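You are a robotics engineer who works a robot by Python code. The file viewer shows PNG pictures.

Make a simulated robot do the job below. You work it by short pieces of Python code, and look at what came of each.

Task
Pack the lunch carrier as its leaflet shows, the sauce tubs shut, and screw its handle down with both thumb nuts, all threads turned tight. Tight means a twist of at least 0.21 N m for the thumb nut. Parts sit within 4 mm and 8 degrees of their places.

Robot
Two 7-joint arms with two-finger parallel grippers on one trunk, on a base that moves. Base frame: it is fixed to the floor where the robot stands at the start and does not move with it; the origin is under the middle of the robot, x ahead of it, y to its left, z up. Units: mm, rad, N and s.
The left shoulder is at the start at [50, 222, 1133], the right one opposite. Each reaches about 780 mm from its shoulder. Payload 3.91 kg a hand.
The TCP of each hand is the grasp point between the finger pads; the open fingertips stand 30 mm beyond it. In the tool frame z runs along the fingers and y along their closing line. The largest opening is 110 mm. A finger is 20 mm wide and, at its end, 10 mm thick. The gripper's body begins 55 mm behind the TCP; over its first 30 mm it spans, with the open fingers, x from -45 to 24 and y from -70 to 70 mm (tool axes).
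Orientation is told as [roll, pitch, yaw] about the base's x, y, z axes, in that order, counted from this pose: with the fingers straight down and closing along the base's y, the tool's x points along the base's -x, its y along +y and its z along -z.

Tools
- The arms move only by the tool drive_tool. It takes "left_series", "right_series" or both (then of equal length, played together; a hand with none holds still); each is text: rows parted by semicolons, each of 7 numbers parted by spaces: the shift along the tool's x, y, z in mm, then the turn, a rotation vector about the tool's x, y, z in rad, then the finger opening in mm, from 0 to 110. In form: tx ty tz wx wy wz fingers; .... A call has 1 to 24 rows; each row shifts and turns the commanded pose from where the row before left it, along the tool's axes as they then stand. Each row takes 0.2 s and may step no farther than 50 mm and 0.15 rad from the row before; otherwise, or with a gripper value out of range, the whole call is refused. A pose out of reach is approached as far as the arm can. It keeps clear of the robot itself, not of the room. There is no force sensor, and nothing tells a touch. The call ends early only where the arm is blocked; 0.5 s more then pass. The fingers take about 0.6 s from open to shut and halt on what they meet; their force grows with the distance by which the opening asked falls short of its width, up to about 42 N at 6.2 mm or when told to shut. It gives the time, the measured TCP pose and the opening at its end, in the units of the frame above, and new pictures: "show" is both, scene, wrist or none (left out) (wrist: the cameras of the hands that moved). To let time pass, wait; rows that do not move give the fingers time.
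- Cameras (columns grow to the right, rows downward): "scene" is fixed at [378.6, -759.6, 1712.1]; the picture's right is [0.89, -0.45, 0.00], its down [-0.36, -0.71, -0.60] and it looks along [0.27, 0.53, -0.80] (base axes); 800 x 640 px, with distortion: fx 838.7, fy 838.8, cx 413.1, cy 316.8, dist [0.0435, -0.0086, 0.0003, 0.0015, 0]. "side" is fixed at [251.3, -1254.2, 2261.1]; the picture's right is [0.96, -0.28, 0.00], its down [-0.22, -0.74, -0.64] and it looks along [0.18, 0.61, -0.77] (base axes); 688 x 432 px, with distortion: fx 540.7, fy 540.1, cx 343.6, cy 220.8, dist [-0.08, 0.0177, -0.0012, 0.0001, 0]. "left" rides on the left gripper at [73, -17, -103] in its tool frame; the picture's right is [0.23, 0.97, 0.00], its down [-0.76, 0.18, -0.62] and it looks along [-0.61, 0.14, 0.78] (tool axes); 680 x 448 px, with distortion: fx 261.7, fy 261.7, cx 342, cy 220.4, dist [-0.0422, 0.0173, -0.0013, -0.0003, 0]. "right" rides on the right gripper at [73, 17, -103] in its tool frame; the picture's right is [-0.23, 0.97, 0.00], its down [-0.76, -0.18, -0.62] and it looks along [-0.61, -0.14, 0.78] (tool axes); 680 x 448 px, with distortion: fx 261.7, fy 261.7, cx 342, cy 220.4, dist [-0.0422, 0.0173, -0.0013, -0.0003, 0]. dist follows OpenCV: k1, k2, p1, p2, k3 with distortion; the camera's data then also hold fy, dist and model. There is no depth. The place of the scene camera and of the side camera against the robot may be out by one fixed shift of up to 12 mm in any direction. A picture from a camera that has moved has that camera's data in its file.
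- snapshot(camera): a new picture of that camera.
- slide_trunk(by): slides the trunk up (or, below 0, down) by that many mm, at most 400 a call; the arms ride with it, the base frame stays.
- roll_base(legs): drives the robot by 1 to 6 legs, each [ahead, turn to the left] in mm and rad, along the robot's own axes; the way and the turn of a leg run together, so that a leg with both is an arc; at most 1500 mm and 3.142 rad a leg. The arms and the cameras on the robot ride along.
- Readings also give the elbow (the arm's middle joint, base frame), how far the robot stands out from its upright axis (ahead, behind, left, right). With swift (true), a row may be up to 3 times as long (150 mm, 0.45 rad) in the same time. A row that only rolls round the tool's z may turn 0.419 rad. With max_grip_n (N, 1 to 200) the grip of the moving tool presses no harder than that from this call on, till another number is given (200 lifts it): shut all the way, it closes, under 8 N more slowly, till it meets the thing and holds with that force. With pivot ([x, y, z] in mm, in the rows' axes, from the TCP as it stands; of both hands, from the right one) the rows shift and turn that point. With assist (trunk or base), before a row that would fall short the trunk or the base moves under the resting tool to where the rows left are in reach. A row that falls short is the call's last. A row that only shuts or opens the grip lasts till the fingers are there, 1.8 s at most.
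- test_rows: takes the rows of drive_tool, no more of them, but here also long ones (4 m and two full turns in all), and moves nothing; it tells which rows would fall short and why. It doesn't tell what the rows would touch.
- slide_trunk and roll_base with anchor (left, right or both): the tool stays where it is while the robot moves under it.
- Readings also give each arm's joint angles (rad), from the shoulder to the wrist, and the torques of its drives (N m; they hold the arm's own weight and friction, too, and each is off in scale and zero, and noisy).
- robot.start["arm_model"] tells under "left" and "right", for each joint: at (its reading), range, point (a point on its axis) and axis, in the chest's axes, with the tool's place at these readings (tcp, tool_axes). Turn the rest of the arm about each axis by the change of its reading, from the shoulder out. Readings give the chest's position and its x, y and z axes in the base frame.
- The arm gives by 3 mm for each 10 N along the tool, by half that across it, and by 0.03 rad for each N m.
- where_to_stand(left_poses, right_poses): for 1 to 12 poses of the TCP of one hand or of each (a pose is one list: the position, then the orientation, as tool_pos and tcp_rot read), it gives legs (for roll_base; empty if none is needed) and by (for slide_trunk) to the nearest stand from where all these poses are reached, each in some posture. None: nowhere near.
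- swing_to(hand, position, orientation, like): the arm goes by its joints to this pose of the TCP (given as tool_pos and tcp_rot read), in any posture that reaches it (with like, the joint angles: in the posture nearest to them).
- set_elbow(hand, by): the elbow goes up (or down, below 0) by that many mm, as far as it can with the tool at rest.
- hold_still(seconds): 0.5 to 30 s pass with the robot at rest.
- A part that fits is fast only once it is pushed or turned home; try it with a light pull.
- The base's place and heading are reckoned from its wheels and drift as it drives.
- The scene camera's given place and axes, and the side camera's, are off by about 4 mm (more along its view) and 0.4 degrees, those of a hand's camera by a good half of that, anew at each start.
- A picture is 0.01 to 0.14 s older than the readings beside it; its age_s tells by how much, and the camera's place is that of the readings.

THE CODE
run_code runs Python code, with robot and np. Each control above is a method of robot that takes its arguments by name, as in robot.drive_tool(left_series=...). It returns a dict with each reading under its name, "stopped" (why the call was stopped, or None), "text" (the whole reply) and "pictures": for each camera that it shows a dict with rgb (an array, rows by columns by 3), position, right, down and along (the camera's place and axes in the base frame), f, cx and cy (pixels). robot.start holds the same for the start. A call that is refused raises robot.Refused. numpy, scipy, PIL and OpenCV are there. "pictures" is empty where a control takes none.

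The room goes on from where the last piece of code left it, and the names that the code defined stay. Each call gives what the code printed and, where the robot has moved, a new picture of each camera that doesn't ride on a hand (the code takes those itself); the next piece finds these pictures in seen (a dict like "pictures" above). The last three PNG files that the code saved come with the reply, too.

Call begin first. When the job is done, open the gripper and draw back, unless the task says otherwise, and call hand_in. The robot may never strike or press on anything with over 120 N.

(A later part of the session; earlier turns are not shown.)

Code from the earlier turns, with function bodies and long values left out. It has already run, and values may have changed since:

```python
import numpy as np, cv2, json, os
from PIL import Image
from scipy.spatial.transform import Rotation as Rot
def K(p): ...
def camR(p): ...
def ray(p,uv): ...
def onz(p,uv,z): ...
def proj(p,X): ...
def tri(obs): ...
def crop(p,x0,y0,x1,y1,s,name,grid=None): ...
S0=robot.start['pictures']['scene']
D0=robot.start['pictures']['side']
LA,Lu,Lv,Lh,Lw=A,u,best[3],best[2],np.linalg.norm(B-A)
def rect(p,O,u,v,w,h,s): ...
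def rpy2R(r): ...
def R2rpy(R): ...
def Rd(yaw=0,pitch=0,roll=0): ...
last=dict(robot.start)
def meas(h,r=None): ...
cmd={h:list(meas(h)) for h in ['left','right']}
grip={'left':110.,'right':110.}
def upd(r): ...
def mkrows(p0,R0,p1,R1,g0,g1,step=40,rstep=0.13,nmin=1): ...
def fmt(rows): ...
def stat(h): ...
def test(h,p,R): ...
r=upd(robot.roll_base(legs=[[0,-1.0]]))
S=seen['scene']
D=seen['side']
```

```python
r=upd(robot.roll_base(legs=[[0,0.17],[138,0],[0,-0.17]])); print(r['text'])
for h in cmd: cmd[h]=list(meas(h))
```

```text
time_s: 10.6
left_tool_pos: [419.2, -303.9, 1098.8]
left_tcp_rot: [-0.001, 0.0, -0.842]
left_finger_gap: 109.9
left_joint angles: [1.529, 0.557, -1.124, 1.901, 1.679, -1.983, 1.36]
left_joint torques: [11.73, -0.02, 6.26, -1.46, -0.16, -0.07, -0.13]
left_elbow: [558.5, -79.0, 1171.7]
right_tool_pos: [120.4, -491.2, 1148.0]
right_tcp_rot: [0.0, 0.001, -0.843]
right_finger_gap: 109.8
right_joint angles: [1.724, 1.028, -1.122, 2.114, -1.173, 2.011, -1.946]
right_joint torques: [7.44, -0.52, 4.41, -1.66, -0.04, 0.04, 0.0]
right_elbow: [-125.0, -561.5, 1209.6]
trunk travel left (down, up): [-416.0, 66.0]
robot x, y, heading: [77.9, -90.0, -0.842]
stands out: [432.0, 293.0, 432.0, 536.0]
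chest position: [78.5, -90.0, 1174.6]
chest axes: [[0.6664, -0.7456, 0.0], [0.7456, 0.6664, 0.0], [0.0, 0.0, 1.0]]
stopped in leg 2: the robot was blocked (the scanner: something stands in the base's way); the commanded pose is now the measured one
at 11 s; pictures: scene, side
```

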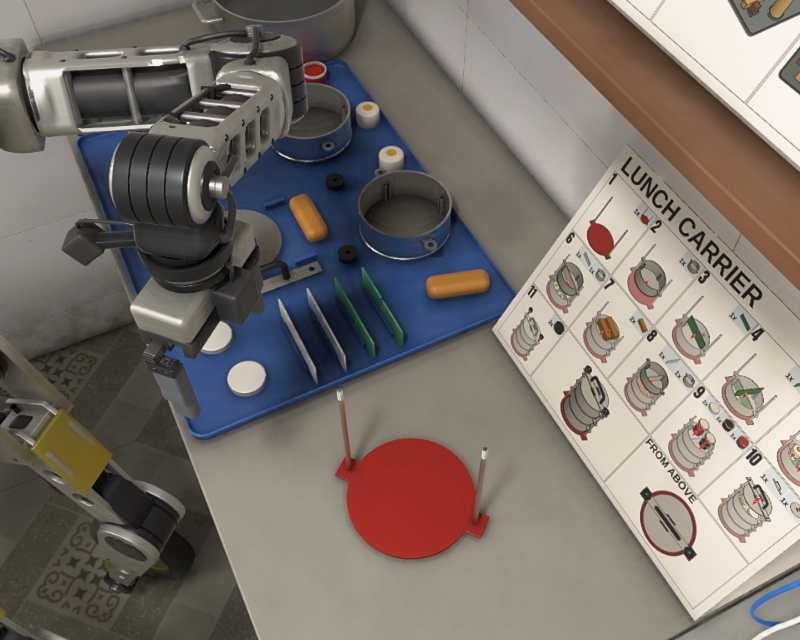

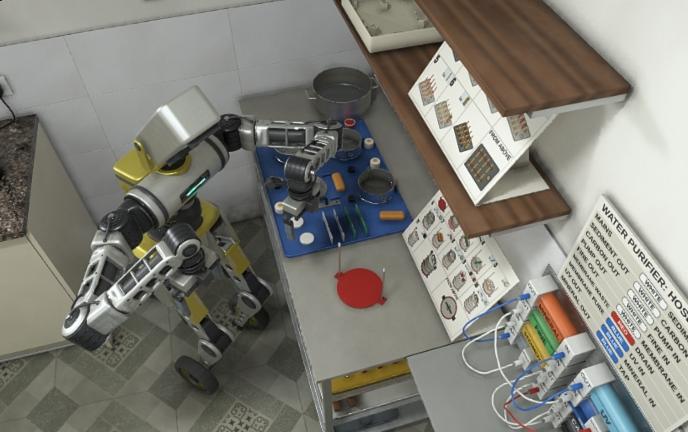

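```python
r=upd(robot.roll_base(legs=[[0,-0.30]])); print(r['text'])
for h in cmd: cmd[h]=list(meas(h))
```

```text
time_s: 12.1
left_tool_pos: [339.9, -396.1, 1098.3]
left_tcp_rot: [0.002, 0.0, -1.145]
left_finger_gap: 109.9
left_joint angles: [1.529, 0.555, -1.126, 1.899, 1.679, -1.983, 1.36]
left_joint torques: [11.34, 0.54, 6.85, -1.13, -0.16, 0.03, -0.19]
left_elbow: [538.8, -225.1, 1170.7]
right_tool_pos: [-2.1, -484.3, 1149.6]
right_tcp_rot: [-0.001, 0.001, -1.146]
right_finger_gap: 109.8
right_joint angles: [1.724, 1.03, -1.122, 2.115, -1.173, 2.011, -1.946]
right_joint torques: [7.58, -0.88, 4.31, -2.02, -0.06, 0.12, 0.06]
right_elbow: [-257.5, -481.2, 1210.9]
trunk travel left (down, up): [-416.0, 66.0]
robot x, y, heading: [80.0, -89.2, -1.145]
stands out: [432.0, 293.0, 431.0, 536.0]
chest position: [78.9, -89.9, 1174.6]
chest axes: [[0.4127, -0.9109, -0.0001], [0.9109, 0.4127, -0.0003], [0.0003, 0.0001, 1.0]]
at 12 s; pictures: scene, side
```

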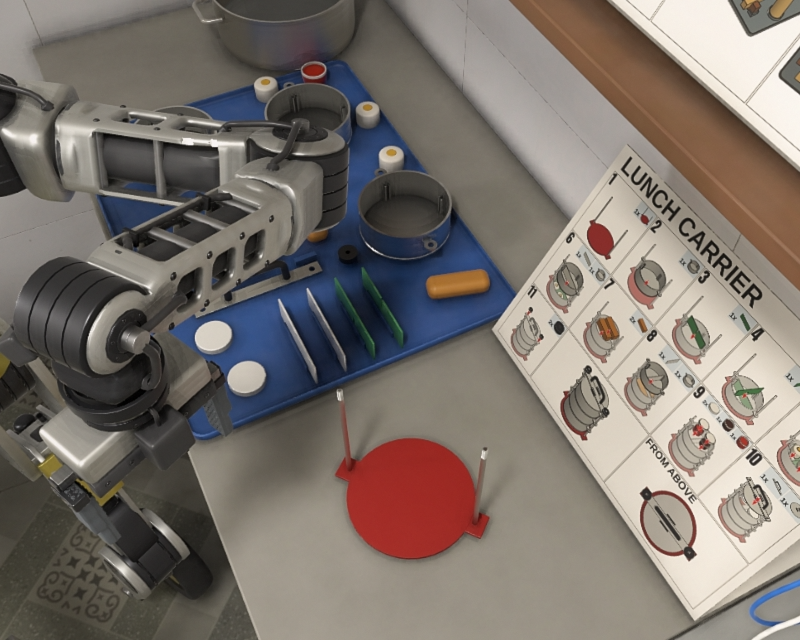

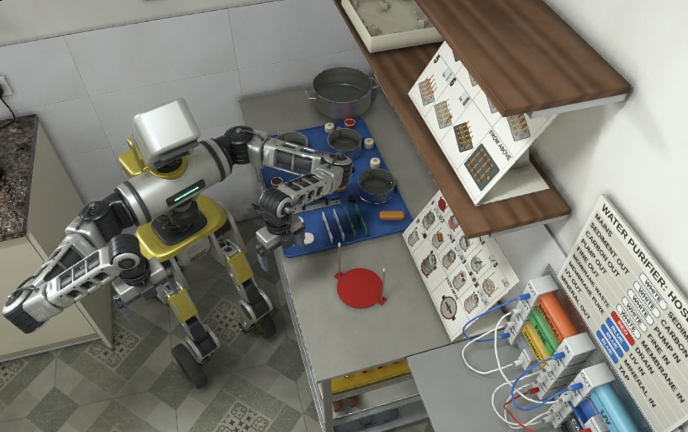

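```python
AM=robot.start['arm_model']
def fk(h,q=None,r=None,full=False):
    r=r or last; m=AM[h]; q=np.array(r[h+'_joint angles'] if q is None else q)
    Rt=np.eye(3);t=np.zeros(3);pts=[]
    for i in range(7):
        a=np.array(m['axis'][i]);a=a/np.linalg.norm(a);p=np.array(m['point'][i])
        pts.append(Rt@p+t)
        Ri=Rot.from_rotvec(a*(q[i]-m['at'][i])).as_matrix()
        t=t+Rt@(p-Ri@p);Rt=Rt@Ri
    C=np.array(r['chest axes']).T;c=np.array(r['chest position'])
    P=C@(Rt@np.array(m['tcp'])+t)+c;R=C@Rt@np.array(m['tool_axes']).T
    if full: return P,R,np.array([C@p+c for p in pts])
    return P,R
print(fk('left',full=True))
def send(h,rows,**kw):
    for i in range(0,len(rows),24):
        r=upd(robot.drive_tool(**{h+'_series':fmt(rows[i:i+24])},**kw))
        if r['stopped'] or 'short' in r['text']:
            print('!!',r['text'].split('chest axes')[-1]); cmd[h]=list(meas(h)); return False
    return True
def move(h,p=None,R=None,g=None,step=35,rstep=0.12,nmin=1,quiet=False,**kw):
    p=cmd[h][0].copy() if p is None else np.array(p,float); R=cmd[h][1] if R is None else R
    g1=grip[h] if g is None else g
    rows=mkrows(cmd[h][0],cmd[h][1],p,R,g1,g1,step,rstep,nmin)
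    cmd[h]=[p,R];grip[h]=g1
    ok=send(h,rows,**kw)
    if not quiet or not ok: stat(h)
    return ok
pics={}
def snap(c,name=None,save=None):
    r=upd(robot.snapshot(camera=c));p=r['pictures'][c]
    p['tool']={h:meas(h) for h in cmd}; p['gap']={h:last[h+'_finger_gap'] for h in cmd}
    p['q']={h:np.array(last[h+'_joint angles']) for h in cmd};p['cmd']={h:[cmd[h][0].copy(),cmd[h][1].copy()] for h in cmd}
    if name: pics[name]=p
    if save: Image.fromarray(cv2.resize(p['rgb'],None,fx=2,fy=2,interpolation=cv2.INTER_CUBIC)).save(save)
    return p
r=robot.snapshot(camera='left');print(r['text'])
move('left',[480,-380,1080],Rd(-50))
move('left',[560,-380,1060],Rd(-50))
p=snap('left','b0','a.png')
stat('left')
```

```text
(array([ 339.7 , -396.94, 1099.16]), array([[-0.41,  0.91,  0.  ],
       [ 0.91,  0.41,  0.  ],
       [ 0.  ,  0.  , -1.  ]]), array([[ 243.28,  -70.32, 1174.55],
       [ 301.94,  -43.74, 1174.53],
       [ 376.07,  -93.41, 1171.31],
       [ 539.26, -224.56, 1172.07],
       [ 483.91, -290.32, 1210.9 ],
       [ 339.66, -397.12, 1289.16],
       [ 339.61, -397.1 , 1234.16]]))
taken
left t=14 pos [ 480.  -382.3 1080.1] rpy [ -0.23   0.17 -50.36] gap 109.9 err [ 0.  -2.3  0.1] rerr [-0.01  0.29 -0.36] q [ 1.66  0.94 -1.38  1.81  1.69 -1.81  1.16] 
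left t=14 pos [ 558.9 -381.6 1060.1] rpy [ -0.29   0.17 -49.85] gap 109.9 err [-1.1 -1.6  0.1] rerr [-0.05  0.33  0.15] q [ 1.61  1.02 -1.38  1.62  1.61 -1.78  0.89] 
left t=14 pos [ 558.9 -381.6 1060.1] rpy [ -0.29   0.17 -49.85] gap 109.9 err [-1.1 -1.6  0.1] rerr [-0.05  0.33  0.15] q [ 1.61  1.02 -1.38  1.62  1.61 -1.78  0.89]
at 14 s; pictures: scene, side, a.png
```

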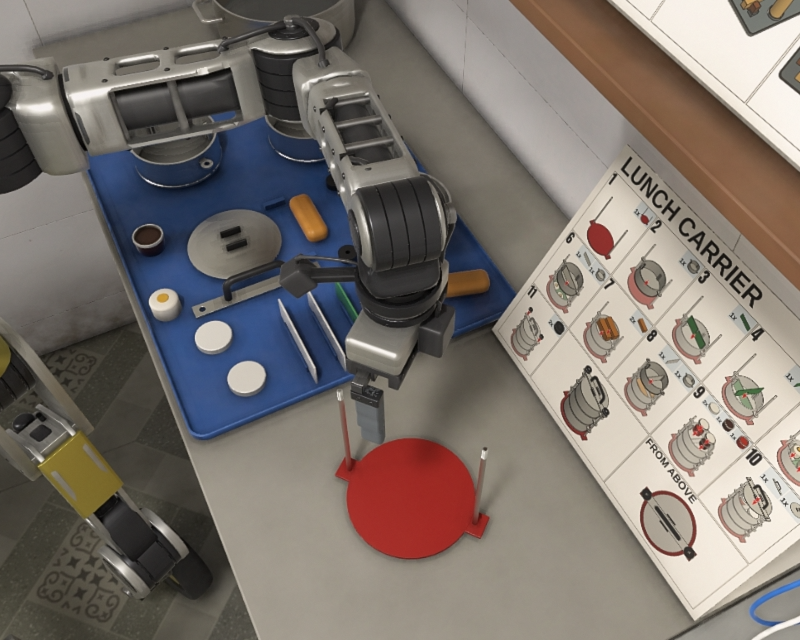

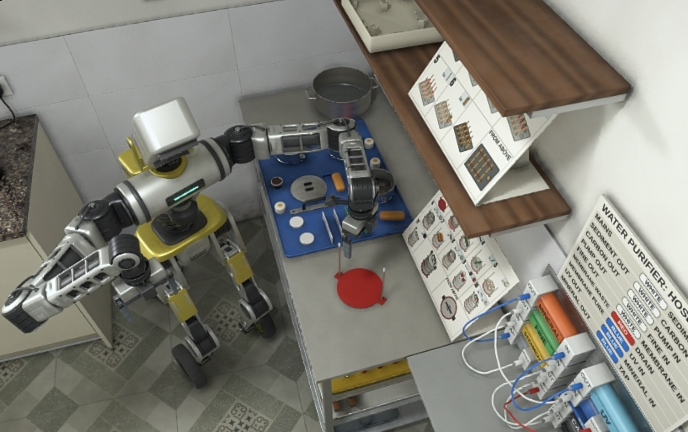

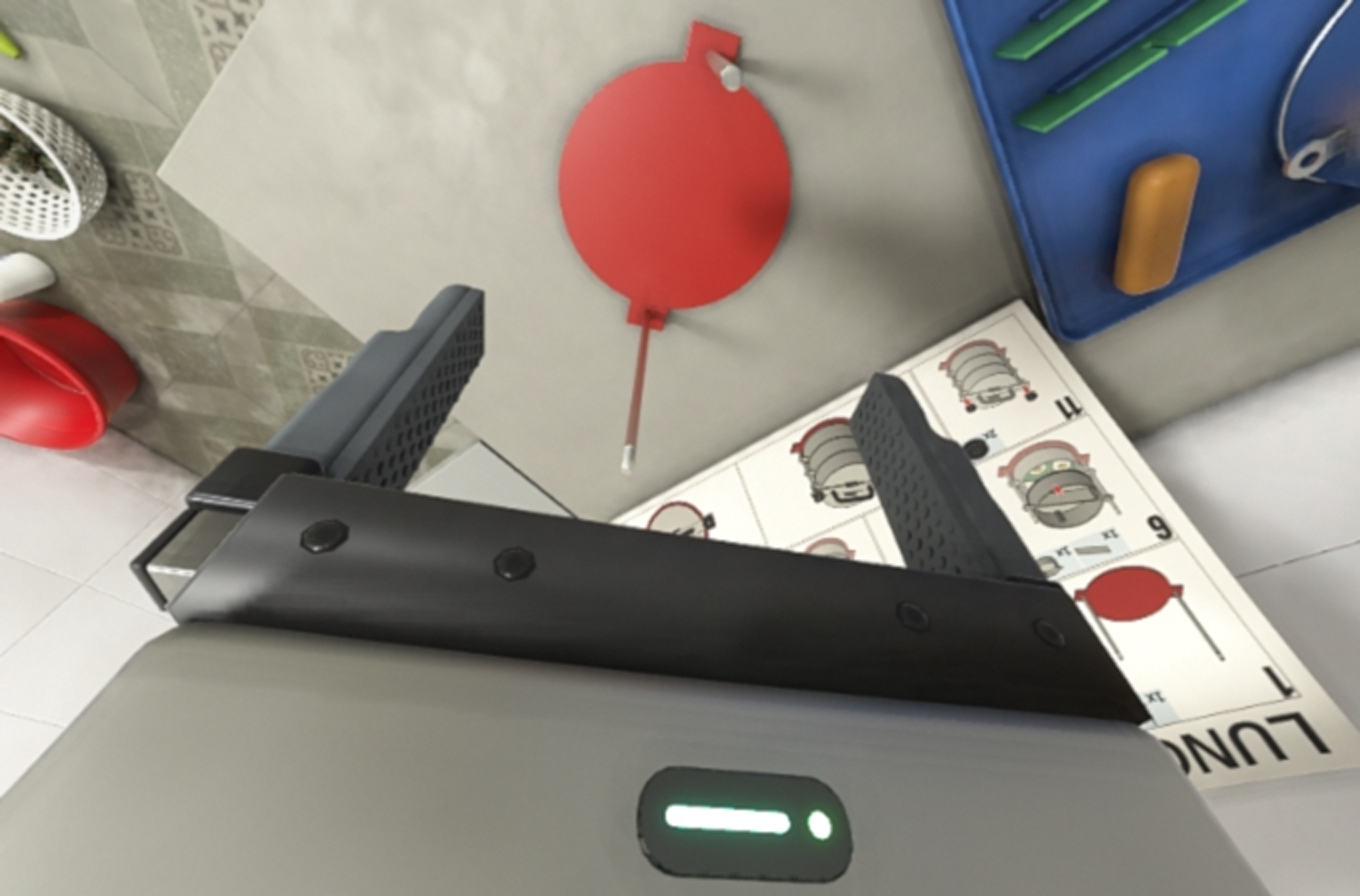

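```python
move('left',[700,-440,1060],Rd(-30,-40))
move('left',[765,-480,1020],Rd(-30,-42))
p=snap('left','lf1')
Image.fromarray(rect(p,LA+Lv*Lh,Lu,-Lv,Lw+20,Lh,3)).save('b.png')
Image.fromarray(cv2.resize(p['rgb'][::-1,::-1],None,fx=2,fy=2,interpolation=cv2.INTER_CUBIC)).save('a.png')
```

```text
left t=16 pos [ 698.2 -441.6 1060.2] rpy [  0.11 -40.05 -30.08] gap 109.9 err [-1.8 -1.6  0.2] rerr [ 0.05 -0.09 -0.01] q [ 1.55  1.05 -1.45  1.55  0.92 -1.37  1.16] 
left t=17 pos [ 763.7 -480.4 1020.8] rpy [ -0.17 -42.11 -29.56] gap 109.9 err [-1.3 -0.4  0.8] rerr [-0.17 -0.03  0.32] q [ 1.46  0.89 -1.45  1.15  0.89 -1.13  1.01]
at 17 s; pictures: scene, side, b.png, a.png
```

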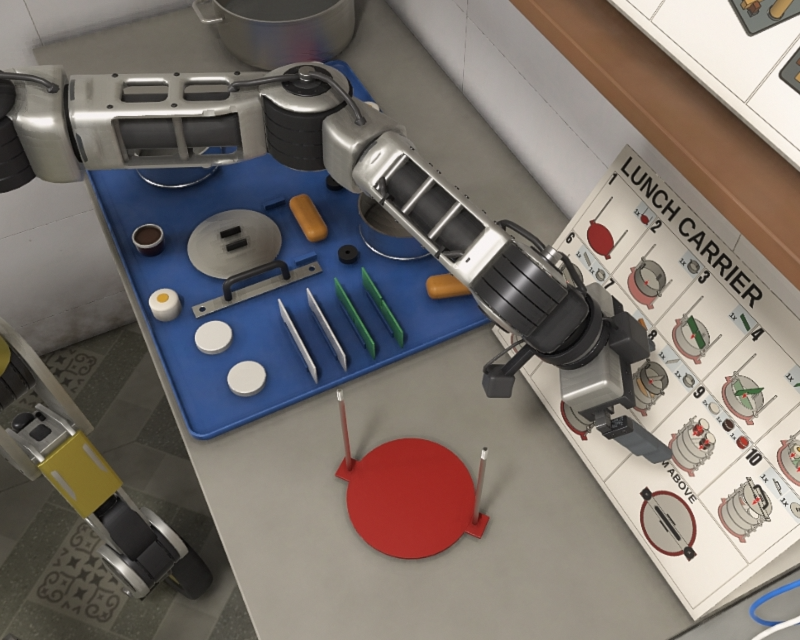

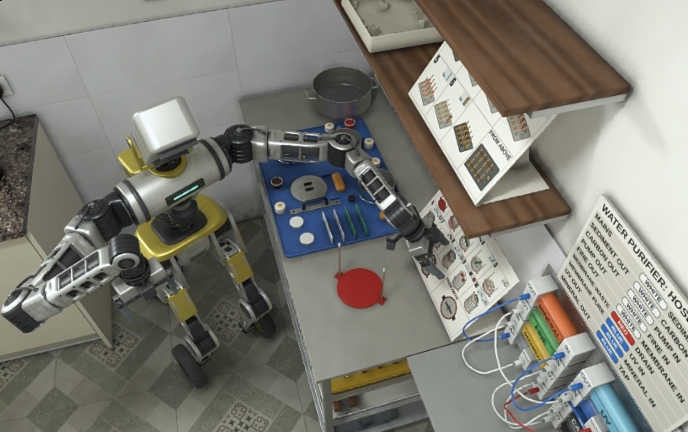

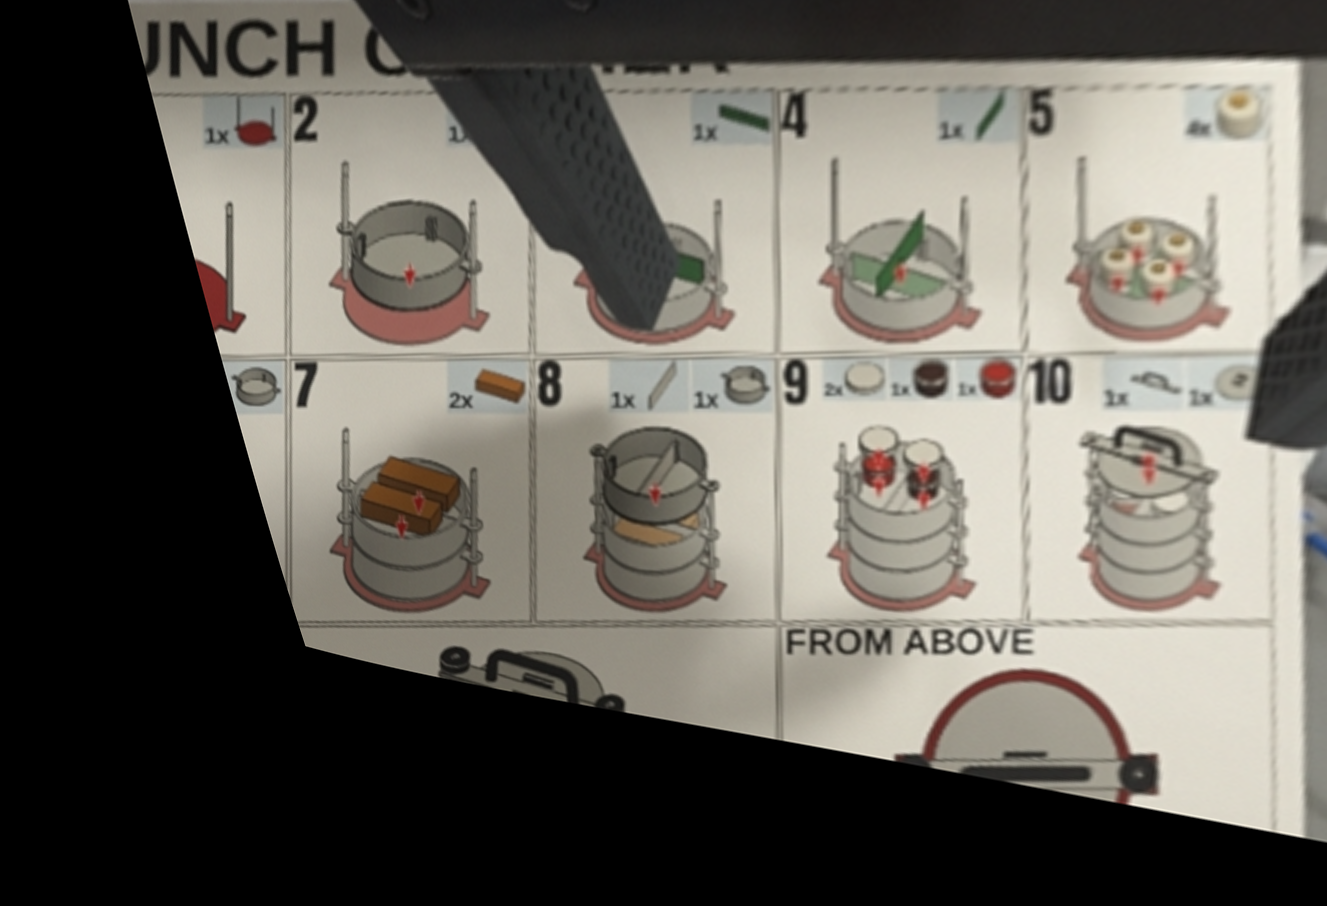

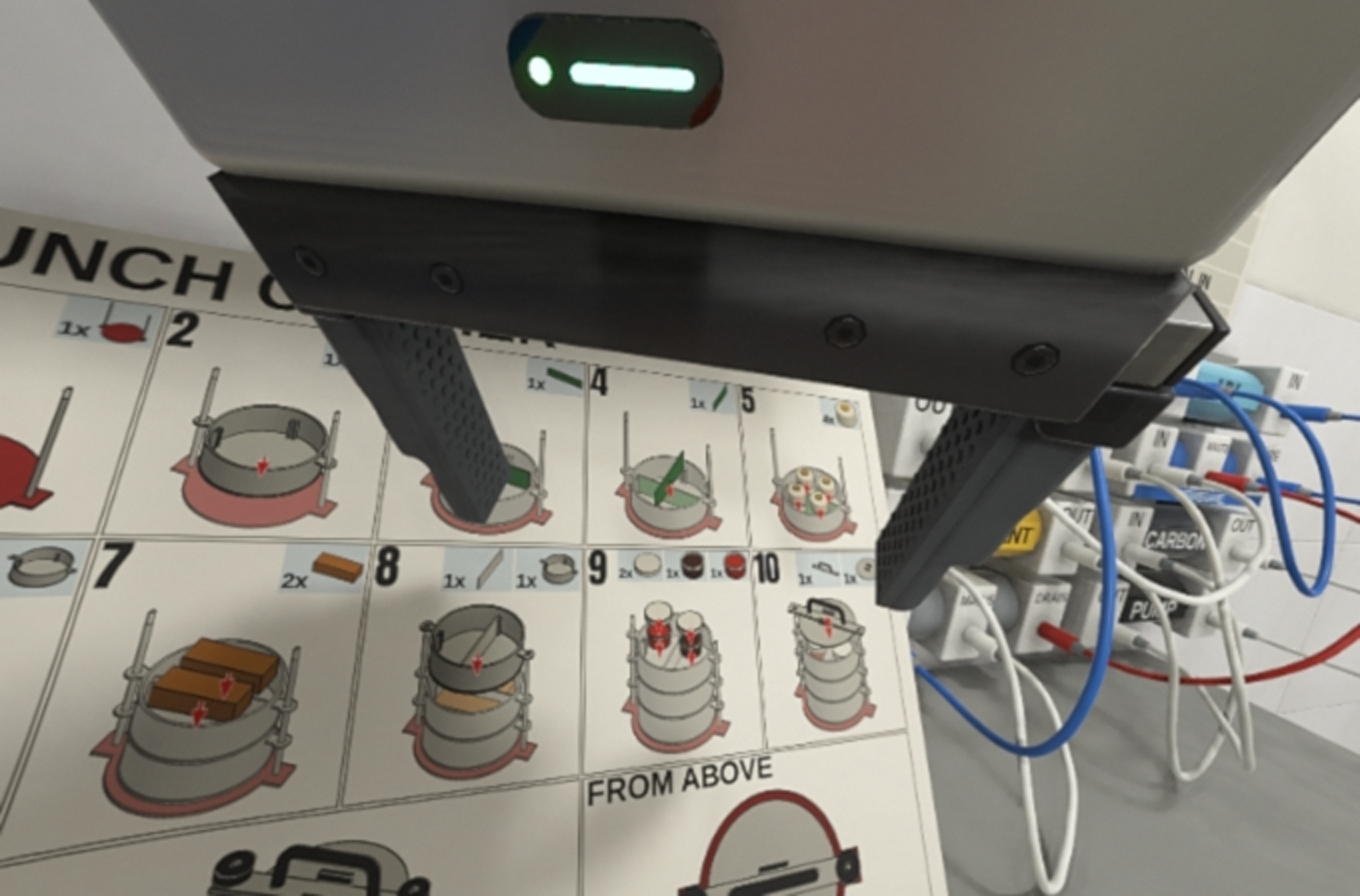

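```python
move('left',[790,-520,1015],Rd(-15,-48))
p=snap('left','lf2')
Image.fromarray(rect(p,LA+Lv*(Lh-20)+Lu*230,Lu,-Lv,210,200,7)).save('a.png')
move('left',[800,-430,985],Rd(0,-42))
p=snap('left','lf3')
Image.fromarray(rect(p,LA+Lv*(Lh-20)+Lu*80,Lu,-Lv,260,200,6)).save('b.png')
move('left',[800,-330,985],Rd(0,-42))
p=snap('left','lf4')
Image.fromarray(rect(p,LA+Lv*(Lh-20)+Lu*0,Lu,-Lv,260,200,6)).save('c.png')
```

```text
left t=18 pos [ 788.9 -521.5 1015. ] rpy [ -0.34 -47.96 -15.01] gap 109.9 err [-1.1 -1.5  0. ] rerr [-0.21  0.1  -0.27] q [ 1.47  0.59 -1.47  0.69  0.73 -1.12  1.18] 
left t=20 pos [ 798.9 -430.1  985.2] rpy [ -0.06 -41.94   0.29] gap 109.9 err [-1.1 -0.1  0.2] rerr [-0.04  0.06  0.25] q [ 1.4   0.8  -1.42  0.95  0.74 -1.35  1.4 ] 
left t=21 pos [ 799.  -330.5  984.2] rpy [ -0.11 -41.94   0.17] gap 109.9 err [-1.  -0.5 -0.8] rerr [-0.09  0.06  0.1 ] q [ 1.31  1.17 -1.38  1.41  0.75 -1.39  1.48]
at 21 s; pictures: scene, side, a.png, b.png, c.png
```

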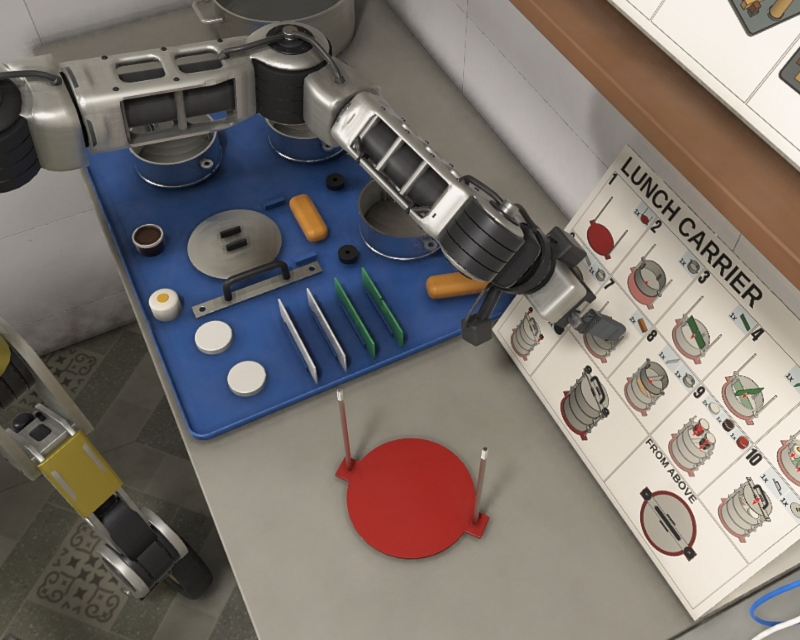

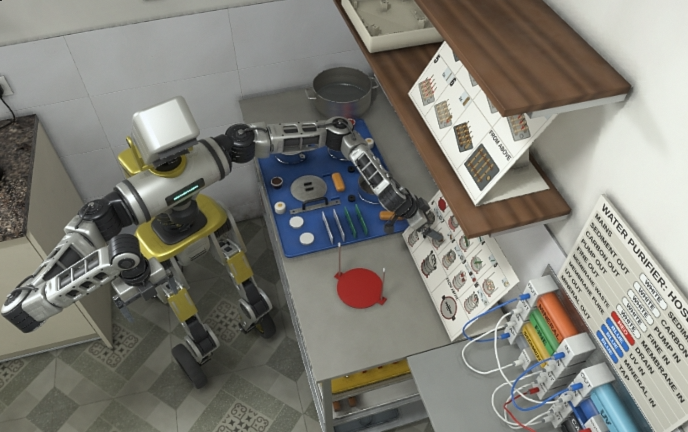

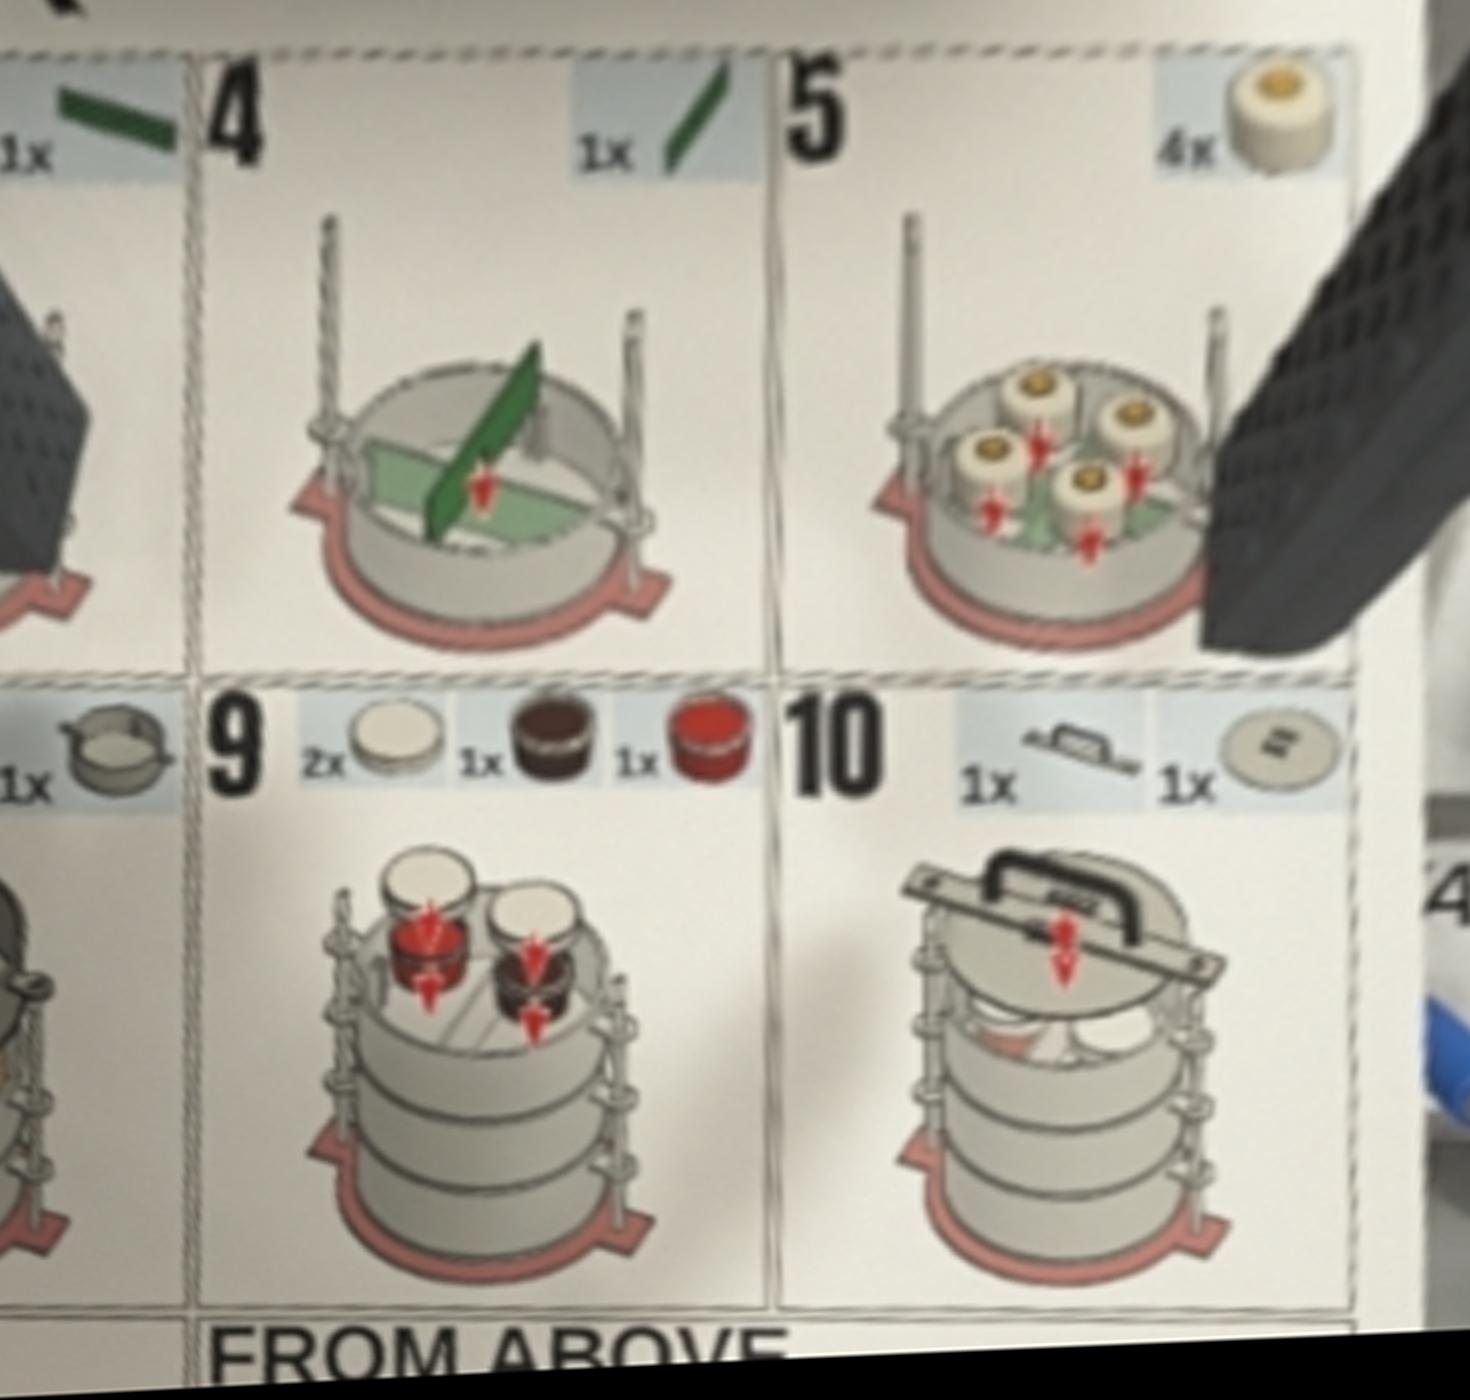

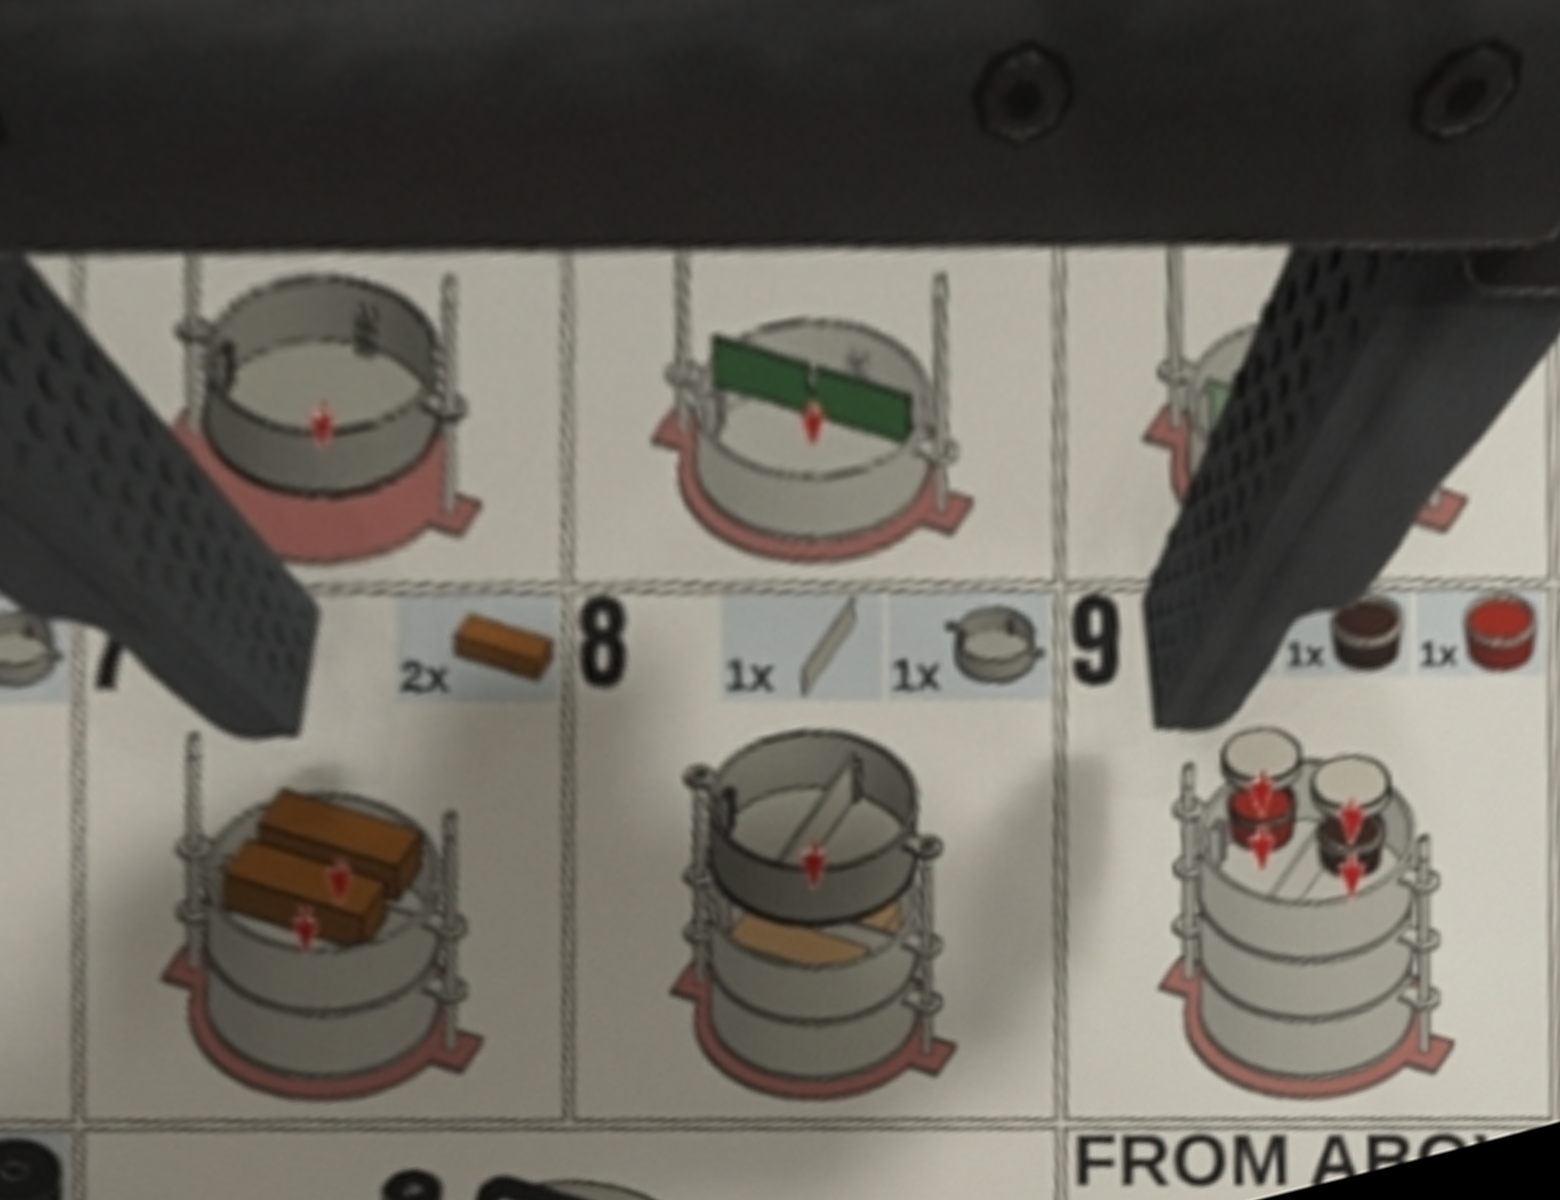

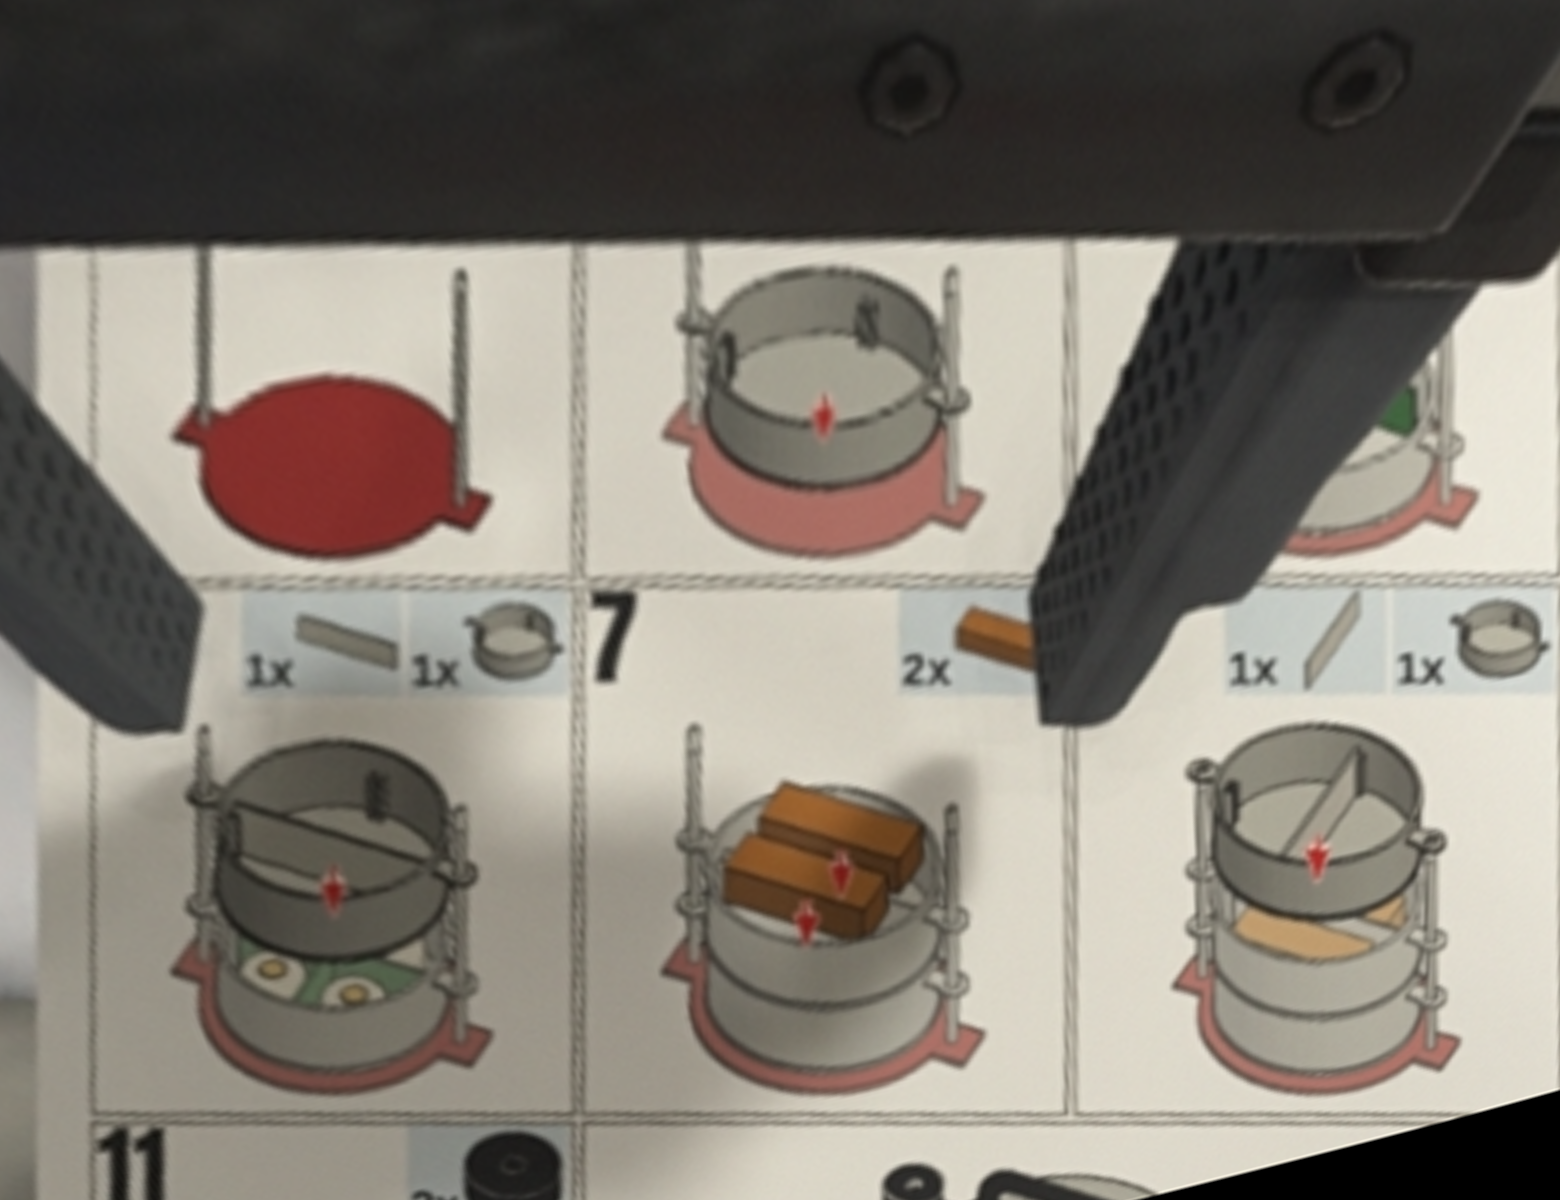

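```python
move('left',[700,-200,1000],Rd(0,0))
move('left',[640,-140,920],Rd(0,0))
snap('left','s1','a.png')
move('left',[740,-10,930],Rd(0,0))
snap('left','s2','b.png')
move('left',[500,-110,920],Rd(-30,0))
snap('left','s3','c.png')
```

```text
left t=22 pos [ 698.  -201.   999.8] rpy [-0.17 -0.06 -0.29] gap 109.9 err [-2.  -1.  -0.2] rerr [-0.17 -0.06 -0.29] q [ 1.24  1.58 -1.19  1.65  1.58 -1.62  1.22] 
left t=24 pos [ 639.4 -139.6  919.1] rpy [-0.06 -0.17 -0.29] gap 109.9 err [-0.6  0.4 -0.9] rerr [-0.06 -0.17 -0.29] q [ 1.11  1.82 -1.41  1.98  1.56 -1.26  1.31] 
left t=25 pos [741.2 -10.9 928.9] rpy [-0.4   0.   -0.34] gap 109.9 err [ 1.2 -0.9 -1.1] rerr [-0.4   0.   -0.34] q [ 1.22  1.97 -1.57  1.57  1.72 -1.24  0.72] 
left t=27 pos [ 499.2 -112.2  920.6] rpy [ -0.34   0.34 -30.14] gap 109.9 err [-0.8 -2.2  0.6] rerr [-0.13  0.47 -0.14] q [ 1.12  1.99 -1.54  2.51  1.37 -1.2   1.18]
at 27 s; pictures: scene, side, a.png, b.png, c.png
```

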